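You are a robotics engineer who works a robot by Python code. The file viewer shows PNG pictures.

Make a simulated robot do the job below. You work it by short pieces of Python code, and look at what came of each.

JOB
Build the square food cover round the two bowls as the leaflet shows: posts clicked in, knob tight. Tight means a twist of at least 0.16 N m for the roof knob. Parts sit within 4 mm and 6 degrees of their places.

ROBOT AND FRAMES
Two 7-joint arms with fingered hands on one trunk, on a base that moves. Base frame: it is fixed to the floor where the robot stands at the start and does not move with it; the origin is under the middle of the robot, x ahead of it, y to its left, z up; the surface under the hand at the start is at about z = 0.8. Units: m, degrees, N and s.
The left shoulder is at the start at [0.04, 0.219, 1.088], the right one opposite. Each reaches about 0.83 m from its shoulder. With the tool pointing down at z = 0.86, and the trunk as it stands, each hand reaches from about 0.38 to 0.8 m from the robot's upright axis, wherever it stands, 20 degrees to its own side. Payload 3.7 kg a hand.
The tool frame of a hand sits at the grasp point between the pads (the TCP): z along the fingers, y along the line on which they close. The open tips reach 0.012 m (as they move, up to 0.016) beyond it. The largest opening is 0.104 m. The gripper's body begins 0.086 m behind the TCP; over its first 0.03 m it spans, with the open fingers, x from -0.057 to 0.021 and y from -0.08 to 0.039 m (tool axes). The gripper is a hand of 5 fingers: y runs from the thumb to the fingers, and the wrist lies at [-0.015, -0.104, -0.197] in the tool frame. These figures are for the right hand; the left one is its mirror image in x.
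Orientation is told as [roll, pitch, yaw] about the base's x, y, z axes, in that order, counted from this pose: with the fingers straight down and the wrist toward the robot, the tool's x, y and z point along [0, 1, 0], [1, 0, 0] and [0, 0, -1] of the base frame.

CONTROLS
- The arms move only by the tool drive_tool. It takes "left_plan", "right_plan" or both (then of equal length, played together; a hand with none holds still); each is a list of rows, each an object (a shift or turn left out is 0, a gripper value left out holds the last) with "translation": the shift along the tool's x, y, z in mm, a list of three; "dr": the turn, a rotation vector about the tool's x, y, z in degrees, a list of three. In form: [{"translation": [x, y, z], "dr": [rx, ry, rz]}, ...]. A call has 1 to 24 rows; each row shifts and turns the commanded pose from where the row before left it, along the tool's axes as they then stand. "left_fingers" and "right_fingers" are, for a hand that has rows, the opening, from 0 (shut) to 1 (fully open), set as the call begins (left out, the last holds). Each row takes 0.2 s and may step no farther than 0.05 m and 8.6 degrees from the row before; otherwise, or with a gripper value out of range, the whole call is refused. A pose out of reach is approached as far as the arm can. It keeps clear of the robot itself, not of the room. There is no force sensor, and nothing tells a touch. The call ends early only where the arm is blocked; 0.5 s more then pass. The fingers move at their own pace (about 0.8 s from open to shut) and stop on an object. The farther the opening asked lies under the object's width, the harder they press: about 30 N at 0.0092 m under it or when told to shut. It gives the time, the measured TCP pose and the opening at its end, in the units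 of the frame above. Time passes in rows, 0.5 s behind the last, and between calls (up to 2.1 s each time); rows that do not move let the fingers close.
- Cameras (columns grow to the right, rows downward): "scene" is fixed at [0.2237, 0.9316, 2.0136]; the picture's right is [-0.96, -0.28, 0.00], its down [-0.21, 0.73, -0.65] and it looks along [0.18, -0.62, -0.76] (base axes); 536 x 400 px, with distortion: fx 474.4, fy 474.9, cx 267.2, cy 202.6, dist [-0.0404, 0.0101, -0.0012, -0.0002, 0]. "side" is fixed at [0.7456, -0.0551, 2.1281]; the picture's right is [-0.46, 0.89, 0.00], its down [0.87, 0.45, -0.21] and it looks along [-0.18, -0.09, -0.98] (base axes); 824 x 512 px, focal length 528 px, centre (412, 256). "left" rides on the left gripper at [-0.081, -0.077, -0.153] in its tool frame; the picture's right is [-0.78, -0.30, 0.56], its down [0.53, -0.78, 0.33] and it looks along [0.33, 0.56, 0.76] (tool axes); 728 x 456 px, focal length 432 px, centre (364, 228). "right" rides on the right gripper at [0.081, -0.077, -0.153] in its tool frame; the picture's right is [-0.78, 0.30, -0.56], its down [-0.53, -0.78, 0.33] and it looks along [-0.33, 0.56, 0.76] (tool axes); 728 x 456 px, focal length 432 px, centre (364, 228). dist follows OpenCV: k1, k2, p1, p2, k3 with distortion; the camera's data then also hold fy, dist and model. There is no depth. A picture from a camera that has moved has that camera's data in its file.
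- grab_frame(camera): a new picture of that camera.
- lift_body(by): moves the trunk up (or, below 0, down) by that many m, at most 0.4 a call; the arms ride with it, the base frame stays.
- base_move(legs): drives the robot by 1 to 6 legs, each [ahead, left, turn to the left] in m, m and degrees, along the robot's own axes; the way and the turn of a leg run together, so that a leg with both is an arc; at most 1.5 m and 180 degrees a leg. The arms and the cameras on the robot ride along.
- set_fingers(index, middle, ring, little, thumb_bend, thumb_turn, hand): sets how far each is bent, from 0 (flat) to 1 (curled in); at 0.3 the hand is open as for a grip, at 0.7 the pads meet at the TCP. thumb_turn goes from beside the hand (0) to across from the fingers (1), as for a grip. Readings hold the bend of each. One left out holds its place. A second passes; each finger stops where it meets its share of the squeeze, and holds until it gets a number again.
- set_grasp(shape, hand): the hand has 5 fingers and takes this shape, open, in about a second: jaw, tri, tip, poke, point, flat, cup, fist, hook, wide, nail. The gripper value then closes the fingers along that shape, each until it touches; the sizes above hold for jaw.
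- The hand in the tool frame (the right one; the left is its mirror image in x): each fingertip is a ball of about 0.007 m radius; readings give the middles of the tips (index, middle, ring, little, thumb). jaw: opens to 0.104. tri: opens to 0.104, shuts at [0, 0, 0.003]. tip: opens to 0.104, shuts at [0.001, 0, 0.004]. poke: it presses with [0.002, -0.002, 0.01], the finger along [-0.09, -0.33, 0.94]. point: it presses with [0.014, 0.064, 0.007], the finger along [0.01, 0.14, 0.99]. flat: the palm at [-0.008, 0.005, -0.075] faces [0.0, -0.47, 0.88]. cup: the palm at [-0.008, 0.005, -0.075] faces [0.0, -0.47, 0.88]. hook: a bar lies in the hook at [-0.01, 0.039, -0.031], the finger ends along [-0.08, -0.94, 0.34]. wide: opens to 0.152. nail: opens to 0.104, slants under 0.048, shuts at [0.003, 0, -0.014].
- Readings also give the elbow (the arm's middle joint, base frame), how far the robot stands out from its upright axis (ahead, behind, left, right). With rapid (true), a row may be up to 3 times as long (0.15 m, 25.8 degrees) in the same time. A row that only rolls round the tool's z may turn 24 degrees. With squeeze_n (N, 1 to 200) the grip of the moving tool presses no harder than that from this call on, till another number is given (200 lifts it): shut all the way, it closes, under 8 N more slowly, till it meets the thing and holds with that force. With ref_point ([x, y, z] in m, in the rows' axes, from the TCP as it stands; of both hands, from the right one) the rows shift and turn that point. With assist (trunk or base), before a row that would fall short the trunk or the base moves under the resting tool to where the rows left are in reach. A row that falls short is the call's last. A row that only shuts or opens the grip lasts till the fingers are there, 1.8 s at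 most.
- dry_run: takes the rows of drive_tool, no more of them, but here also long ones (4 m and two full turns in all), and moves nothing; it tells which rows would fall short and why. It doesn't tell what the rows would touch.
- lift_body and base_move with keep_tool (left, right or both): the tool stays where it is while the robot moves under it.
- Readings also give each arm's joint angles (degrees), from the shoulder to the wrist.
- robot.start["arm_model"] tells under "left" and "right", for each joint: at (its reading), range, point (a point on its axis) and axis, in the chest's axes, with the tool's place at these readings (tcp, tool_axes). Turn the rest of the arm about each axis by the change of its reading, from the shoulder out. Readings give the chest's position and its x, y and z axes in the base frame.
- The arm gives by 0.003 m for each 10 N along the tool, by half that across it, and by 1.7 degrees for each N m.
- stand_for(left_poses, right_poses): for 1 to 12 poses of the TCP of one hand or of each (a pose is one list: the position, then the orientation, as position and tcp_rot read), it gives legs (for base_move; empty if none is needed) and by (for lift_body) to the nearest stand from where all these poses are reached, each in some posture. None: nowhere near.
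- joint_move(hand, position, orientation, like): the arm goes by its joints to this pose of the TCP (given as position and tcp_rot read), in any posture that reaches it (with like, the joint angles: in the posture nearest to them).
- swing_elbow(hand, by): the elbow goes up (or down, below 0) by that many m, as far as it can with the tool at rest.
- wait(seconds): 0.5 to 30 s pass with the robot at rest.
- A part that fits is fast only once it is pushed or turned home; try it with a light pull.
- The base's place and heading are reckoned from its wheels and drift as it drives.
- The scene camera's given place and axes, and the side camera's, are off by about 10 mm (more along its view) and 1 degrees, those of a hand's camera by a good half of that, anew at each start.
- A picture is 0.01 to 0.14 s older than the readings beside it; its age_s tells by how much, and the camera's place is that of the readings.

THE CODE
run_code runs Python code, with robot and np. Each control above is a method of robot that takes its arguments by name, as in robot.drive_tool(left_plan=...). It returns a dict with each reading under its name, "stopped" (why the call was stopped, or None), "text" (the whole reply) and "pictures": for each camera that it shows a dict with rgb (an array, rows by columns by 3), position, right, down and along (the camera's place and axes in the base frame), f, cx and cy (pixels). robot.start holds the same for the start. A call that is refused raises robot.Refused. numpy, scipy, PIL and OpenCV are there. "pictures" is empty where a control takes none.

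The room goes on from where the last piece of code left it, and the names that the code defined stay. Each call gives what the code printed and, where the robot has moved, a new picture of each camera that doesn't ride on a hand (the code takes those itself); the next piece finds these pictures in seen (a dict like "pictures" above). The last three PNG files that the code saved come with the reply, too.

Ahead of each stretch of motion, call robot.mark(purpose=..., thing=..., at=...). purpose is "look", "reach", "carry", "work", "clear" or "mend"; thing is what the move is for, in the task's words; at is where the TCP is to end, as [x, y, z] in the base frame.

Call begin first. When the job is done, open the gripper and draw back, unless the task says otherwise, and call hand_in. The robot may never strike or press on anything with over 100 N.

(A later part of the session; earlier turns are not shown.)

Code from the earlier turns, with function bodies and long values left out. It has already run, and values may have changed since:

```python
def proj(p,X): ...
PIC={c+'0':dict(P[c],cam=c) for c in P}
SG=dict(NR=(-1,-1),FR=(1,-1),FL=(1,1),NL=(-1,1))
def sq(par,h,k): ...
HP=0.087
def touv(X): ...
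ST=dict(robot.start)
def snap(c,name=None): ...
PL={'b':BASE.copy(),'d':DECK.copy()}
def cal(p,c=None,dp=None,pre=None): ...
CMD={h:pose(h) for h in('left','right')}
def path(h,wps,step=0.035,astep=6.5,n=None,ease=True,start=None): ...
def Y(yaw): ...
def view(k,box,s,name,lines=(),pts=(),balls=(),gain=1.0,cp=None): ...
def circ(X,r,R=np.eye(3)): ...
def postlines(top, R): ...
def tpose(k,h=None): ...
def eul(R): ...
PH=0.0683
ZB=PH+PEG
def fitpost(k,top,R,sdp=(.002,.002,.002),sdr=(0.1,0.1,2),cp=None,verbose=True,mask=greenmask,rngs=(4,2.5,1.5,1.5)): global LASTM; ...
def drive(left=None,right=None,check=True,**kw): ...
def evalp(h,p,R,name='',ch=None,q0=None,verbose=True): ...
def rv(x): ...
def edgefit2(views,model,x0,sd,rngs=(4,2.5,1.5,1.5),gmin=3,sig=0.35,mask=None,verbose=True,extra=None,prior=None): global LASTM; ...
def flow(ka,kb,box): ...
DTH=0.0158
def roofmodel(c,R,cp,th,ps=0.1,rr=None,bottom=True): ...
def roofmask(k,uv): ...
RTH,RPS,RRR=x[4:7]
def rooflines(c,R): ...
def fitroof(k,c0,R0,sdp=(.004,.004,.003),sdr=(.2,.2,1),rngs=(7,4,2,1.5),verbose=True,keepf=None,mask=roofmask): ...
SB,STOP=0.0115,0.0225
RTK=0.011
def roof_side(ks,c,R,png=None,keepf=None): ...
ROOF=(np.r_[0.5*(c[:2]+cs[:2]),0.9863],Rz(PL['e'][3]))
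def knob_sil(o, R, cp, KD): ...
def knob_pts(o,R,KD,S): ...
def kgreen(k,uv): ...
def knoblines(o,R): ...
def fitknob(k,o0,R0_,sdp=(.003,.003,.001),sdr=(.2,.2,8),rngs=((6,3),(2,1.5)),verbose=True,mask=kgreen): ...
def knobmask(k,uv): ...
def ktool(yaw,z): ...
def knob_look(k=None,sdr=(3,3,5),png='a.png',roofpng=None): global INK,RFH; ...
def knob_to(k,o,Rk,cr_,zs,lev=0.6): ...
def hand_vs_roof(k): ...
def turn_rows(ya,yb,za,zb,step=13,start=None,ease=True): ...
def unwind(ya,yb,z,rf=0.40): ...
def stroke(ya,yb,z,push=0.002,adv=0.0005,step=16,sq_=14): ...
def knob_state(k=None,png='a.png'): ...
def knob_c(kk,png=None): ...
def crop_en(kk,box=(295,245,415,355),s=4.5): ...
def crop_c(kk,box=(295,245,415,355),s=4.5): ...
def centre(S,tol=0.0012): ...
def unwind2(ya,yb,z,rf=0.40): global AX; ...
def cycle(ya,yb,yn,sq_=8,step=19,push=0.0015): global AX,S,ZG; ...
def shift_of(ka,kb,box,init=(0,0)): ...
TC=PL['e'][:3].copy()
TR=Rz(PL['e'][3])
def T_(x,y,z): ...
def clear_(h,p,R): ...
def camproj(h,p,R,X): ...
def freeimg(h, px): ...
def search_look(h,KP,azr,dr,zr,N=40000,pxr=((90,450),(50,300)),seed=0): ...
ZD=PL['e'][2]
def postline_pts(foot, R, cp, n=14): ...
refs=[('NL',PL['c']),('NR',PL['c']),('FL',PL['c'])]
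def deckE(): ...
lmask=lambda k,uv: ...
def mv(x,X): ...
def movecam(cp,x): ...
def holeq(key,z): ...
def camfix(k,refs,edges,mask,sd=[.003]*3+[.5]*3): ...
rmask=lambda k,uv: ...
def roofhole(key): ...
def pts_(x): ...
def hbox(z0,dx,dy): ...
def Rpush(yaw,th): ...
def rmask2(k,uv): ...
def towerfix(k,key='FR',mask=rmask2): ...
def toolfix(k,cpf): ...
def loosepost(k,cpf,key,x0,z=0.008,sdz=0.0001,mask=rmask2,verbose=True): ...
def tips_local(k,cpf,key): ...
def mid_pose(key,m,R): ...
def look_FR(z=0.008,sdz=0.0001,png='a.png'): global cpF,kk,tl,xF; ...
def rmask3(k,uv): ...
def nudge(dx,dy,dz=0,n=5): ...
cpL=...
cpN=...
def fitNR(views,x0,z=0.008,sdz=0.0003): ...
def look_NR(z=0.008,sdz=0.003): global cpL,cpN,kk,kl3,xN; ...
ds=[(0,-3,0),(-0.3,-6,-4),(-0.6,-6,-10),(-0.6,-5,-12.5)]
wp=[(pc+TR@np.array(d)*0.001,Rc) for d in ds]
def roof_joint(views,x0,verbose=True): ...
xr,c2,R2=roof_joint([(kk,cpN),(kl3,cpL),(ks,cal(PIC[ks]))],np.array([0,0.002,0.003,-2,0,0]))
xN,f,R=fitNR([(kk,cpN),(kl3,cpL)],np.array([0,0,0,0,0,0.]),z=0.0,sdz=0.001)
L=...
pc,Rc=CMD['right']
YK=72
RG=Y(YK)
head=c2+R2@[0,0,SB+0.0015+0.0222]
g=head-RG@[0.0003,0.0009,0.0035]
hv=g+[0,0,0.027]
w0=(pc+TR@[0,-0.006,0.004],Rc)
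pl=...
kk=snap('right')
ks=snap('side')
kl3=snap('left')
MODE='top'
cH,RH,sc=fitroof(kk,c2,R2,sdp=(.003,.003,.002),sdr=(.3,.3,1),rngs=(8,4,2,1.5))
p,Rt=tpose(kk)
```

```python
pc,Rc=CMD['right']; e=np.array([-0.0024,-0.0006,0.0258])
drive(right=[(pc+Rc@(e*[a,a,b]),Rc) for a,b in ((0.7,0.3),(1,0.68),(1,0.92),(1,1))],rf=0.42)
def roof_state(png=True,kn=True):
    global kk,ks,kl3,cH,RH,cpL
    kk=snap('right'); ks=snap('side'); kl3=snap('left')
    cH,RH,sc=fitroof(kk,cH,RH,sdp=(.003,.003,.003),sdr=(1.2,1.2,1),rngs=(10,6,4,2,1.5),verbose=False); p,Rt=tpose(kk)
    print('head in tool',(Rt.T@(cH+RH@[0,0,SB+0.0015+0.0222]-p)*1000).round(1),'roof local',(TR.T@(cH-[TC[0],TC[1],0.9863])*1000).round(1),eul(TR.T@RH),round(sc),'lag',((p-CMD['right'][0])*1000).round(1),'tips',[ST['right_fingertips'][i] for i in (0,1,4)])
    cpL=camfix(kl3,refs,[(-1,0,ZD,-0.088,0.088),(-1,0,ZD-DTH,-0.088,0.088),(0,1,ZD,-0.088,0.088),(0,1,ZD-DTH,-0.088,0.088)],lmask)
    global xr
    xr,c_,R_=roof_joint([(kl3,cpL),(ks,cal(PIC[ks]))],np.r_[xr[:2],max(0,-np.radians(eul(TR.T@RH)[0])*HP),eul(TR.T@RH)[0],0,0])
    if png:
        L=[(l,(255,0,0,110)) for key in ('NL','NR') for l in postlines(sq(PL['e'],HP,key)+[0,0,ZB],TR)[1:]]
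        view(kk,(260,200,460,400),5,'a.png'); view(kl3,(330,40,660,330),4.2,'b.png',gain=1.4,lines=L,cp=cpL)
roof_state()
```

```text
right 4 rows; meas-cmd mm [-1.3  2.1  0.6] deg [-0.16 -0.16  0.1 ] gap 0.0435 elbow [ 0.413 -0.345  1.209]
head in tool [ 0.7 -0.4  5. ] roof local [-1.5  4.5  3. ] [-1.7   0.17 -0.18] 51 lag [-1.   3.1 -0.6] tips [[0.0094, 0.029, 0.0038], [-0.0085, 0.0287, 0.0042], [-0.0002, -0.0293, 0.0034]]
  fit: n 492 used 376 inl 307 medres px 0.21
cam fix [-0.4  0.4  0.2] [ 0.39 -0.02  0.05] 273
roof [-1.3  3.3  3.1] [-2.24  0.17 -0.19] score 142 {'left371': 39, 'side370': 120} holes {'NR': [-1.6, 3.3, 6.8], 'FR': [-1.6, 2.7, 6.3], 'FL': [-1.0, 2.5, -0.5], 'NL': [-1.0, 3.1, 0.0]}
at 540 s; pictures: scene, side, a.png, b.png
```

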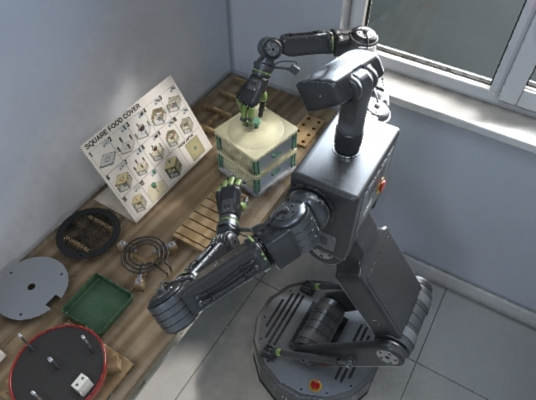

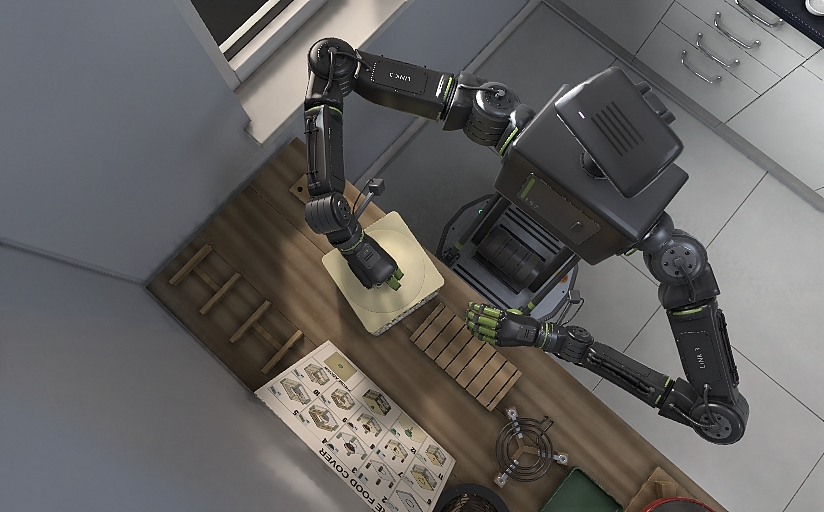

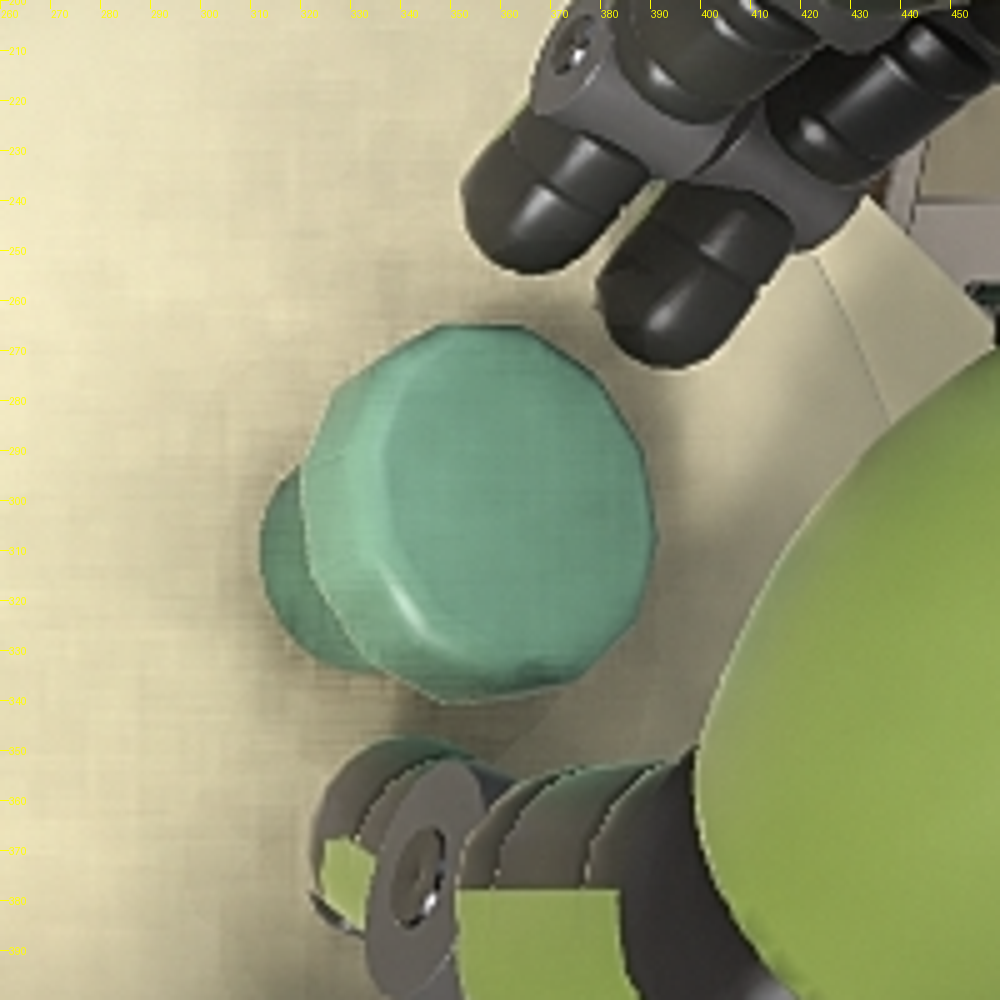

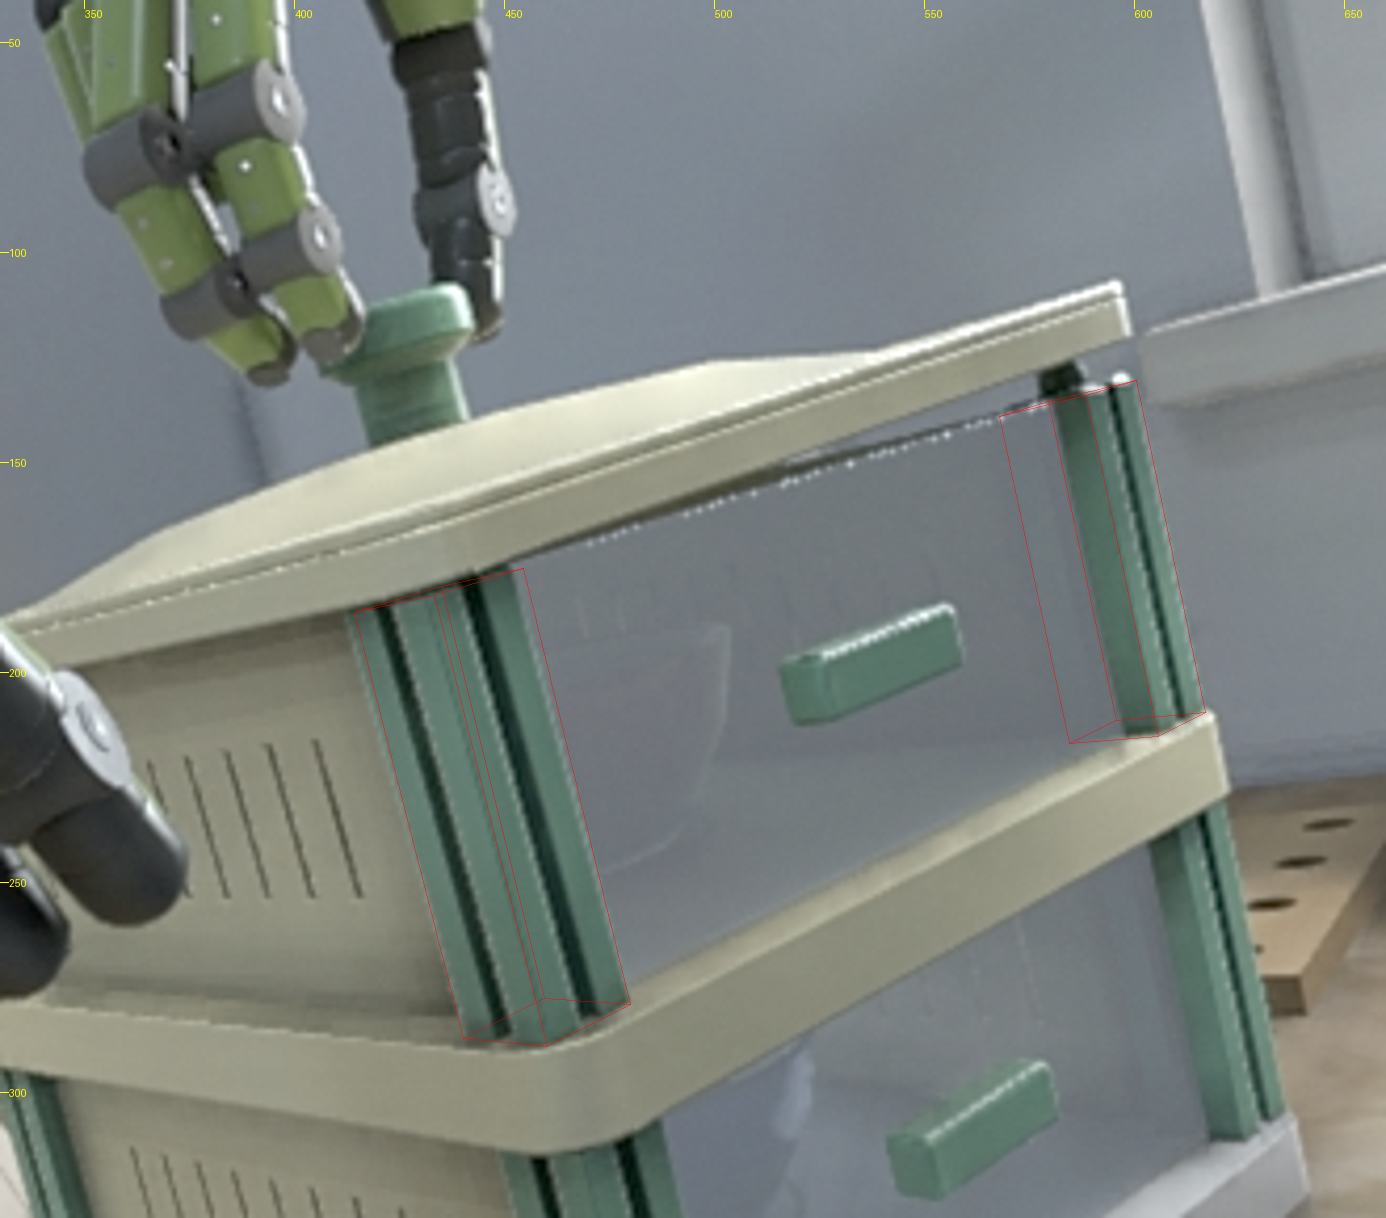

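```python
pc,Rc=CMD['right']; p0=pc+Rc@[0.0003,-0.0011,0.0012]
robot.mark(purpose='mend',thing='roof',at=[float(x) for x in p0+TR@[0.0013,-0.0035,0]])
drive(right=[(p0,Rc)])
wp=[(p0,Rc),(p0,Rc),(p0,Rc)]+[(p0+TR@np.array(d)*0.001,Rc) for d in ((0,0,1.6),(0.5,-1.3,2.0),(1.0,-2.6,1.8),(1.3,-3.5,1.4))]
drive(right=wp,rf=0.0,squeeze_n=10)
roof_state()
```

```text
right 1 rows; meas-cmd mm [-0.4  2.4 -0.5] deg [-0.16 -0.16  0.1 ] gap 0.0435 elbow [ 0.412 -0.346  1.206]
right 7 rows; meas-cmd mm [ 0.3  1.9 -1.7] deg [-0.03 -0.1   0.1 ] gap 0.0254 elbow [ 0.41  -0.344  1.206]
head in tool [1.8 0.4 5. ] roof local [-0.2 -0.4  2.5] [-1.19 -0.65 -0.11] 57 lag [-0.9  1.7 -1.3] tips [[0.0094, 0.0191, 0.0047], [-0.0082, 0.0189, 0.0037], [0.0005, -0.0197, 0.0029]]
  fit: n 492 used 380 inl 306 medres px 0.24
cam fix [-0.4  0.4  0.3] [ 0.35 -0.08  0.05] 270
roof [ 0.3 -0.5  3.5] [-2.2   0.05  0.08] score 142 {'left374': 39, 'side373': 120} holes {'NR': [0.4, -1.0, 7.0], 'FR': [0.4, -0.7, 6.8], 'FL': [0.2, -0.9, 0.2], 'NL': [0.2, -1.1, 0.3]}
at 543 s; pictures: scene, side, a.png, b.png
```

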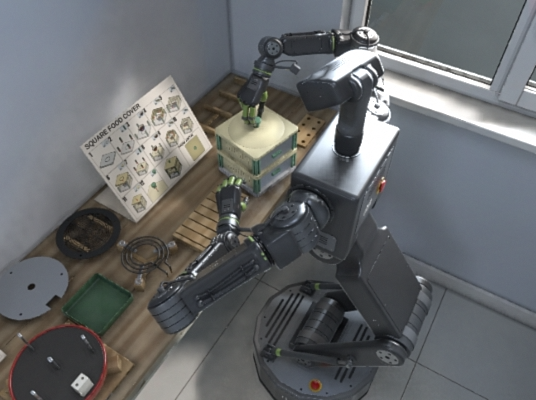

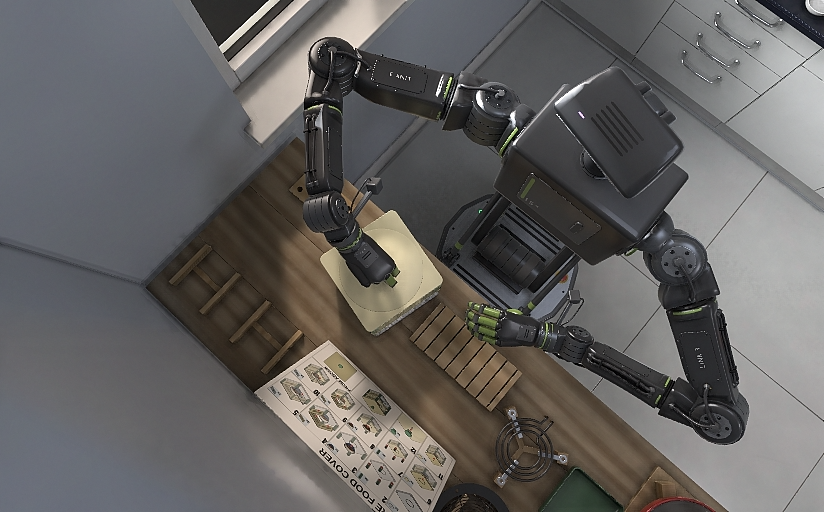

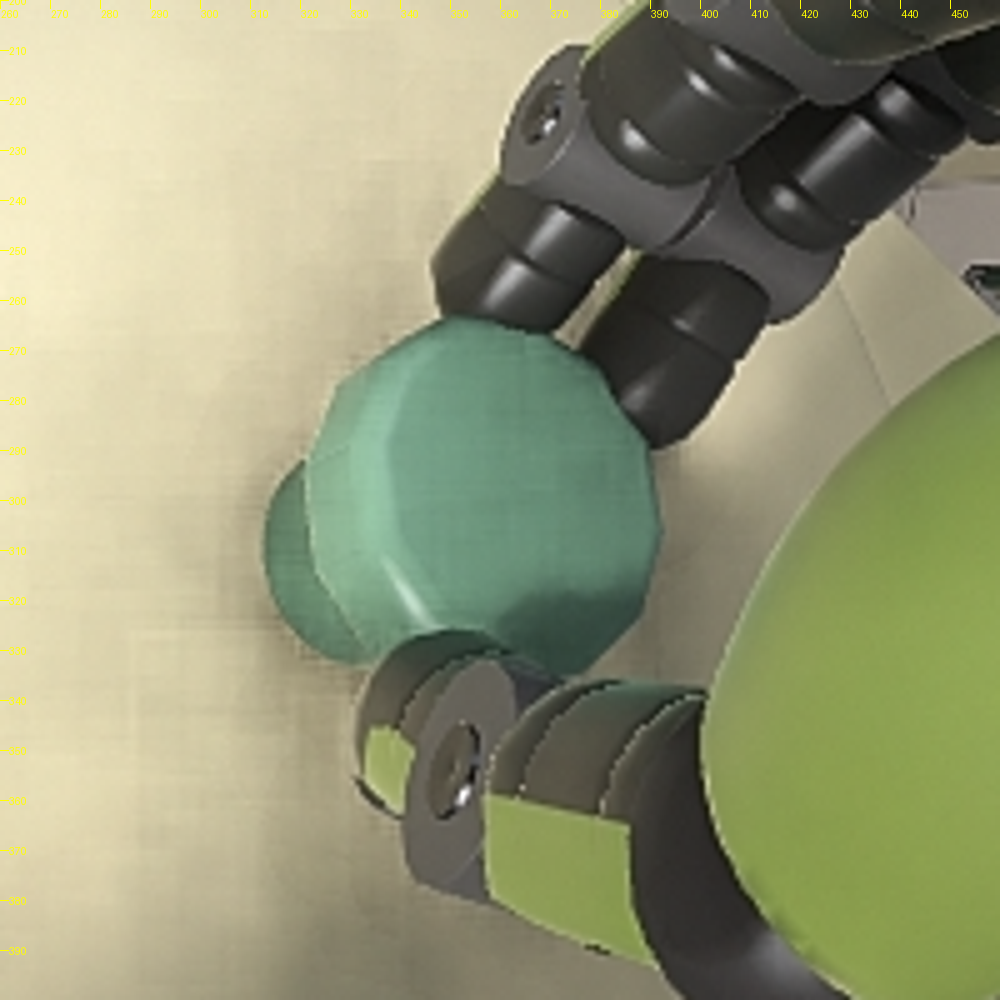

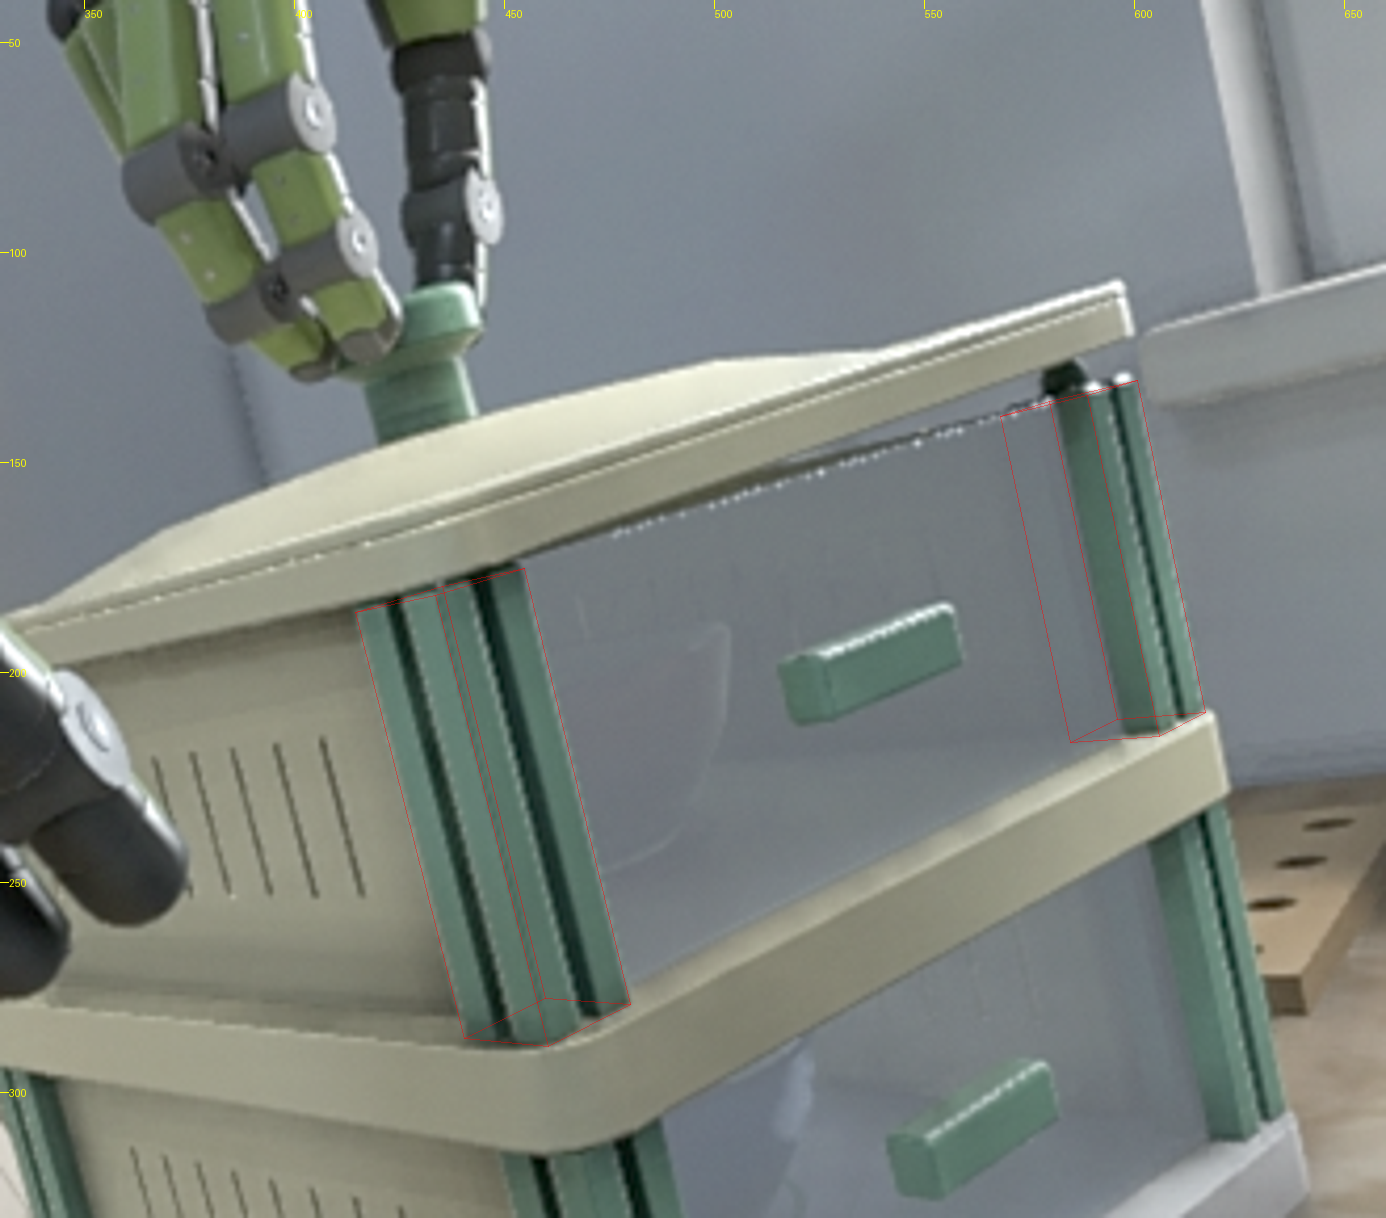

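```python
pc,Rc=CMD['right']; piv=T_(0,HP,0.9758); wp=[]
for a,dz in ((0.25,0),(0.5,0),(0.75,-0.0003),(1,-0.001),(1,-0.002),(1,-0.003)):
    Rm=TR@rv([2.2*a,0,0])@TR.T; wp.append((piv+Rm@(pc-piv)+TR@[-0.0002*a,0.0007*a,dz],Rm@Rc))
robot.mark(purpose='mend',thing='roof',at=[float(x) for x in wp[-1][0]])
drive(right=wp)
RH=TR.copy(); cH=np.r_[TC[:2],0.9865]; xr[:]=0
roof_state()
```

```text
right 6 rows; meas-cmd mm [-0.6  1.6  1.6] deg [-0.15 -0.25  0.18] gap 0.0256 elbow [ 0.403 -0.351  1.202]
head in tool [ 1.  -0.3  3.5] roof local [ 1.  -0.5  0.2] [0.49 0.09 0.2 ] 54 lag [0.2 1.7 1.5] tips [[0.0094, 0.0191, 0.0047], [-0.0081, 0.0191, 0.0036], [0.0, -0.0211, 0.0024]]
  fit: n 492 used 377 inl 293 medres px 0.25
cam fix [-0.6  0.5  0.5] [ 0.27 -0.19  0.05] 267
roof [ 0.3 -1.1 -1.1] [0.04 0.73 0.29] score 138 {'left377': 39, 'side376': 120} holes {'NR': [0.6, -1.5, 0.0], 'FR': [0.6, -0.6, -2.2], 'FL': [-0.3, -0.6, -2.1], 'NL': [-0.3, -1.5, 0.1]}
at 544 s; pictures: scene, side, a.png, b.png
```

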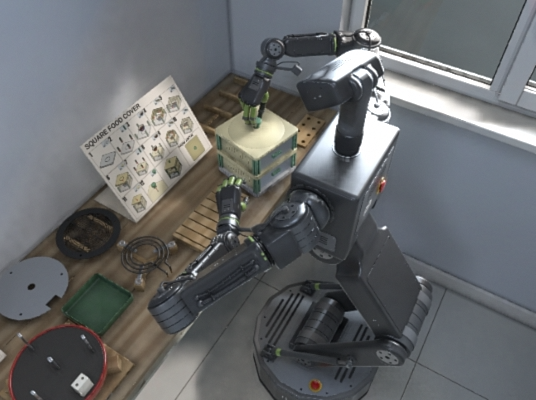

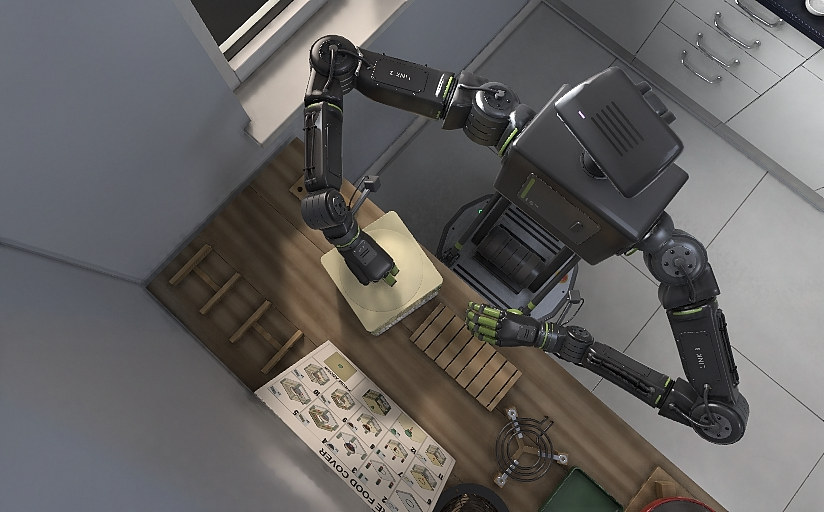

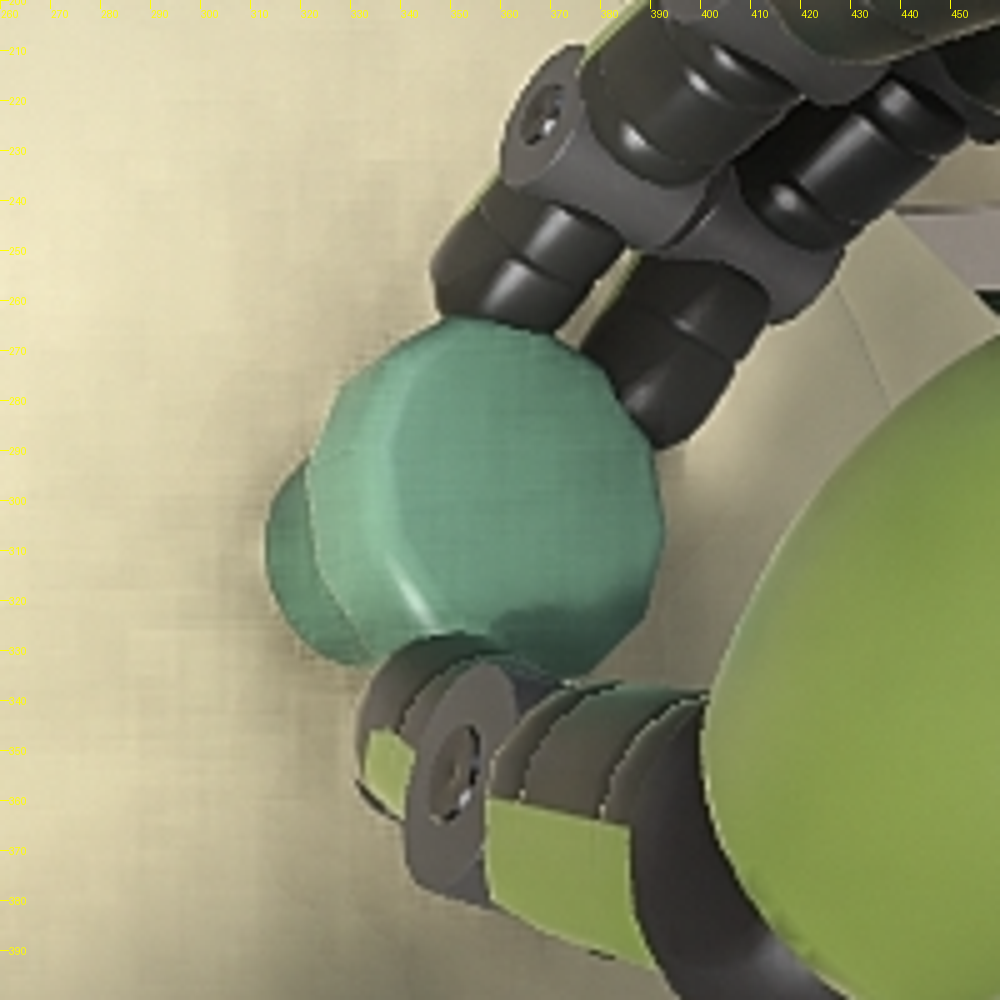

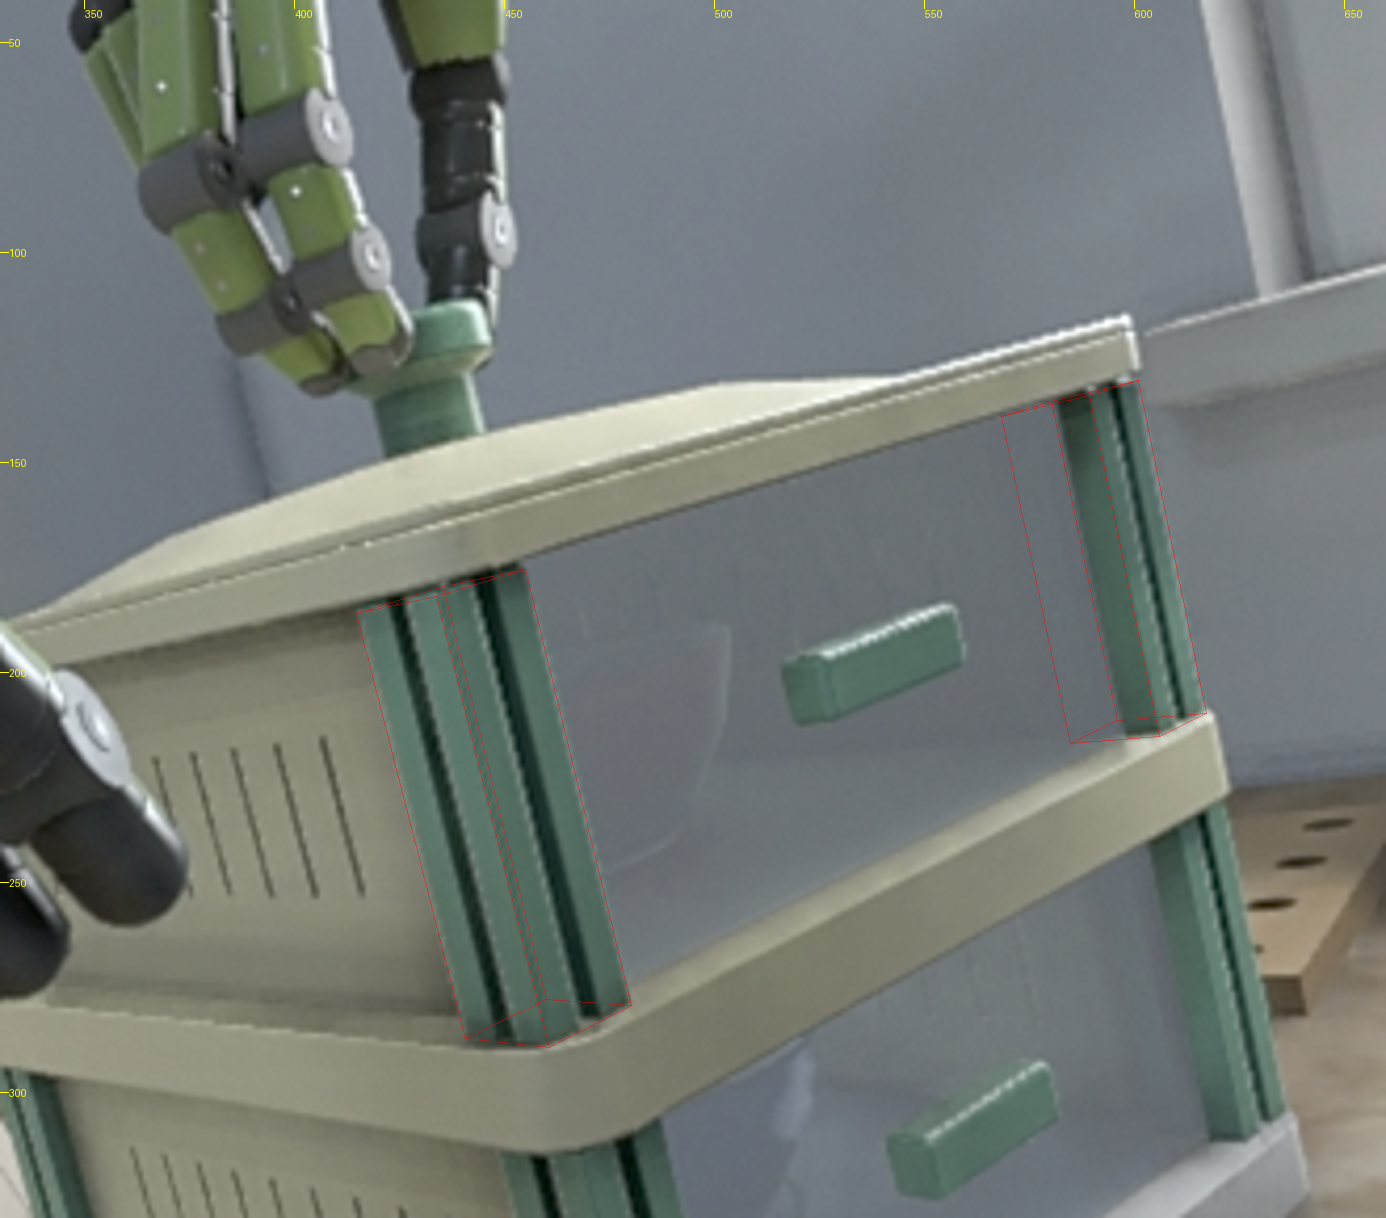

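```python
klB=kl3
def corner_pose(key,Rg):
    a,b=SG[key]; X=T_(a*(HP-0.007),b*(HP-0.007),0.9866); return X-Rg@[0.0006,0,0.0115]
def press_rows(g,Rg,depth=0.011): return [(g+[0,0,z],Rg) for z in (0.002,-0.003,-0.0075,-depth)]
def after_press(key):
    global kk,kl3
    kk=snap('right'); kl3=snap('left'); print(key,'lag',((tpose(kk)[0]-CMD['right'][0])*1000).round(1),ST['right_fingertips'][0],ST['right_fingertips'][4])
    ref=flow(klB,kl3,(500,215,620,330))[0]
    for nm,bx in dict(NRroof=(570,112,602,134),NRpost=(598,200,618,214),NRdeck=(600,214,626,232),NLroof=(405,160,470,180),NLpost=(438,272,484,292),NLdeck=(440,296,490,318)).items():
        try: print('  ',nm,(flow(klB,kl3,bx)[0]-ref).round(2),end='')
        except Exception as e: print('  ',nm,'?',end='')
    print()
RG=Y(72)
for key in ('NR','FR','FL','NL'): evalp('right',corner_pose(key,RG),RG,key)
pc,Rc=CMD['right']; p1=pc+[0,0,0.0025]
robot.mark(purpose='clear',thing='knob',at=[float(x) for x in p1+[0,0,0.028]])
g=corner_pose('NR',RG); hv=g+[0,0,0.012]
up=(p1+[0,0,0.028],RG); mid=(T_(-0.04,-0.04,1.056),RG)
drive(right=[(p1,Rc),(p1+[0,0,0.012],Rc),up,mid],rf=0.42,squeeze_n=30)
robot.mark(purpose='mend',thing='posts',at=[float(x) for x in g])
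drive(right=path('right',[(T_(-0.072,-0.072,1.04),RG),(hv,RG)],step=0.022,ease=False)+press_rows(g,RG),rf=0.0)
after_press('NR'); view(kl3,(330,40,660,330),4.2,'b.png',gain=1.4);
```

```text
right NR         e=  0.0 margin   17 (J4) [ 108   88 -102  127  122  -70  -52] elbow [ 0.29 -0.38  1.17] wrist [ 0.53 -0.21  1.2 ]
right FR         e=  0.0 margin   36 (J5) [101  66 -99  88 128 -75 -68] elbow [ 0.41 -0.35  1.19] wrist [ 0.69 -0.25  1.2 ]
right FL         e=  0.0 margin   39 (J5) [100  46 -99  88 125 -63 -52] elbow [ 0.5  -0.28  1.2 ] wrist [ 0.73 -0.1   1.2 ]
right NL         e=  0.0 margin   17 (J4) [ 106   58 -102  127  112  -51  -24] elbow [ 0.44 -0.32  1.21] wrist [ 0.57 -0.06  1.2 ]
Traceback (most recent call last):
  File "code392", line 19, in <module>
    drive(right=[(p1,Rc),(p1+[0,0,0.012],Rc),up,mid],rf=0.42,squeeze_n=30)
    ~~~~~^^^^^^^^^^^^^^^^^^^^^^^^^^^^^^^^^^^^^^^^^^^^^^^^^^^^^^^^^^^^^^^^^
  File "code50", line 8, in drive
    r=_drive(left=left,right=right,**kw)
  File "code15", line 31, in drive
    r=upd(robot.drive_tool(**kw))
          ~~~~~~~~~~~~~~~~^^^^^^
Refused: row 4 steps farther than a row can; nothing moved
at 544 s; pictures: scene, side
```

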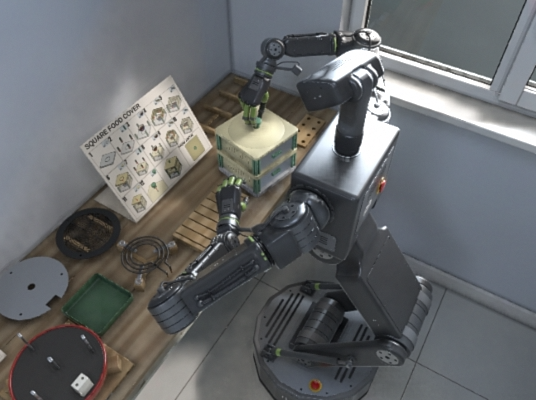

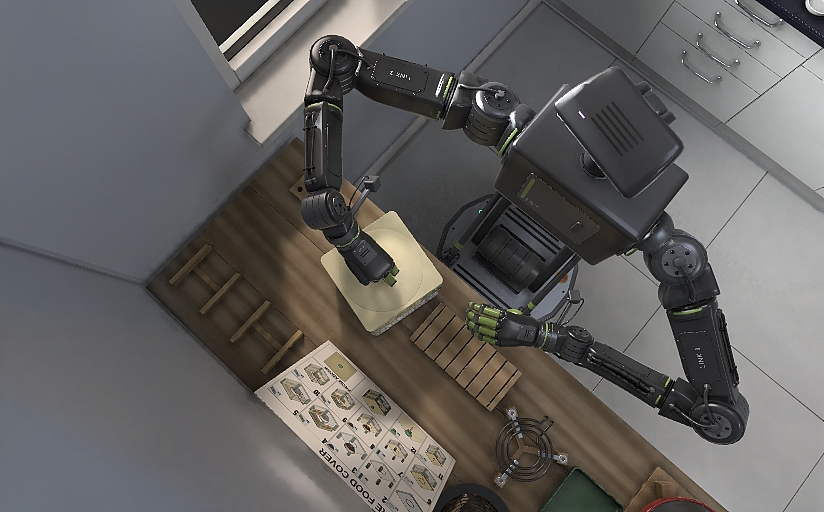

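```python
robot.mark(purpose='clear',thing='knob',at=[float(x) for x in p1+[0,0,0.028]])
drive(right=[(p1,Rc),(p1+[0,0,0.010],Rc),(p1+[0,0,0.026],RG),(T_(-0.012,-0.012,1.057),RG)],rf=0.42)
robot.mark(purpose='mend',thing='posts',at=[float(x) for x in g])
drive(right=path('right',[(T_(-0.045,-0.045,1.055),RG),(T_(-0.074,-0.074,1.035),RG),(hv,RG)],step=0.024,ease=False)+press_rows(g,RG),rf=0.0,squeeze_n=30)
after_press('NR'); view(kl3,(330,40,660,330),4.2,'b.png',gain=1.4);
```

```text
right 4 rows; meas-cmd mm [-1.7  1.3  0. ] deg [-0.03 -0.41  0.1 ] gap 0.0443 elbow [ 0.392 -0.356  1.213]
right 9 rows; meas-cmd mm [-2.3 -1.  11.2] deg [-0.6  -0.54  0.  ] gap 0.0003 elbow [ 0.293 -0.384  1.174]
NR lag [-2.  -2.1 12.1] [0.0067, 0.004, 0.0022] [0.0002, -0.0037, 0.0025]
   NRroof [-0.61  0.47]   NRpost [-0.07 -0.13]   NRdeck [0.07 0.09]   NLroof [-2.8  1.1]   NLpost [-2.52  0.77]   NLdeck [-1.79  0.85]
at 548 s; pictures: scene, side, b.png
```

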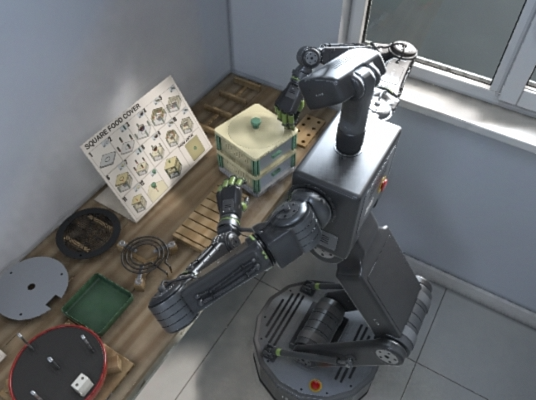

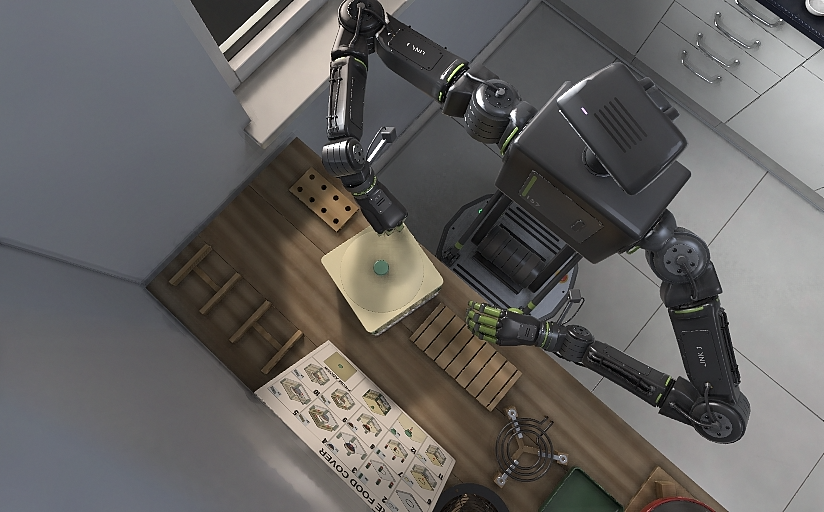

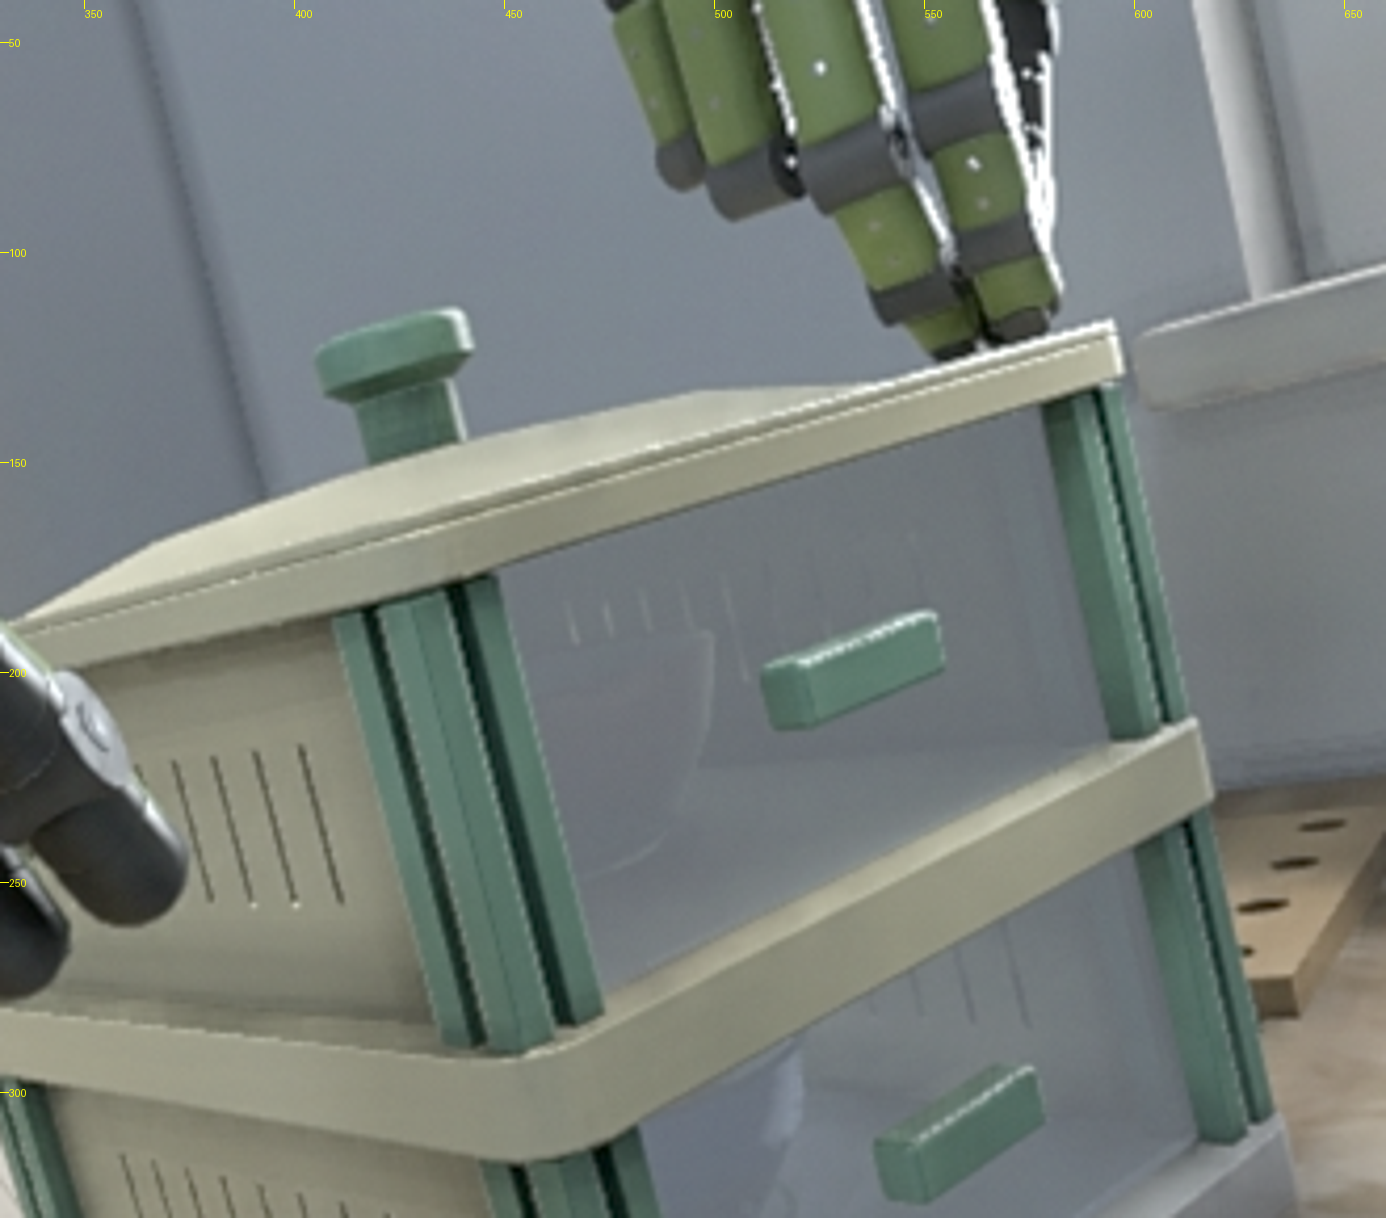

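```python
def next_corner(key,depth=0.0105):
    g=corner_pose(key,RG); robot.mark(purpose='mend',thing='posts',at=[float(x) for x in g])
    pc,Rc=CMD['right']; z0=g[2]; st=(np.r_[pc[:2],z0+0.013],Rc); hv=g+[0,0,0.011]; mid=0.5*(st[0]+hv); mid[2]=z0+0.022
    drive(right=[(np.r_[pc[:2],z0-0.003],Rc),(np.r_[pc[:2],z0+0.004],Rc),st]+path('right',[(mid,RG),(hv,RG)],start=st,step=0.042)+press_rows(g,RG,depth))
    kk=snap('right'); print(key,'lag',((tpose(kk)[0]-CMD['right'][0])*1000).round(1),'z',round(tpose(kk)[0][2]-z0,4),ST['right_fingertips'][0],ST['right_fingertips'][4])
    return kk
for key in ('FR','FL','NL'):
    kk=next_corner(key); cs_,Rs_=roof_side(snap('side'),ROOF[0],ROOF[1])
    if np.linalg.norm(cs_[:2]-TC[:2])>0.004: break
kl3=snap('left'); view(kl3,(330,40,660,330),4.2,'b.png',gain=1.4);
```

```text
right 12 rows; meas-cmd mm [-0.5  2.2  9.7] deg [ 0.1  -0.66 -0.  ] gap 0.0003 elbow [ 0.409 -0.349  1.193]
FR lag [-1.6  1.7  9.5] z -0.001 [0.009, 0.0025, 0.0036] [0.0015, -0.0013, 0.0024]
  side: score 103 centre off [-0.  -0.5] yaw off 0.11 side-hand [ 0.2 -0.5] 0.11 holes [array([ 0.2, -0.7,  1.2]), array([ 0.2, -0.4,  1.2]), array([-0.2, -0.4,  1.2]), array([-0.2, -0.7,  1.2])]
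right 12 rows; meas-cmd mm [-0.8  2.   9.9] deg [ 0.23 -0.6  -0.1 ] gap 0.0003 elbow [ 0.496 -0.281  1.21 ]
FL lag [ 0.1  1.7 10. ] z -0.0005 [0.009, 0.0025, 0.0036] [0.0015, -0.0013, 0.0024]
  side: score 84 centre off [ 0.3 -0.3] yaw off 0.22 side-hand [ 0.4 -0.2] 0.22 holes [array([ 0.6, -0.6,  1.2]), array([0.6, 0.1, 1.2]), array([-0.1,  0.1,  1.2]), array([-0.1, -0.6,  1.2])]
right 12 rows; meas-cmd mm [-0.4  1.8  8.5] deg [ 0.23 -0.6  -0.1 ] gap 0.0003 elbow [ 0.444 -0.322  1.228]
NL lag [-0.7  2.6  9. ] z -0.0015 [0.009, 0.0025, 0.0036] [0.0015, -0.0013, 0.0024]
  side: score 80 centre off [ 0.  -0.3] yaw off 0.32 side-hand [ 0.2 -0.2] 0.32 holes [array([ 0.5, -0.8,  1.2]), array([0.5, 0.2, 1.2]), array([-0.5,  0.2,  1.2]), array([-0.5, -0.8,  1.2])]
at 556 s; pictures: scene, side, b.png
```

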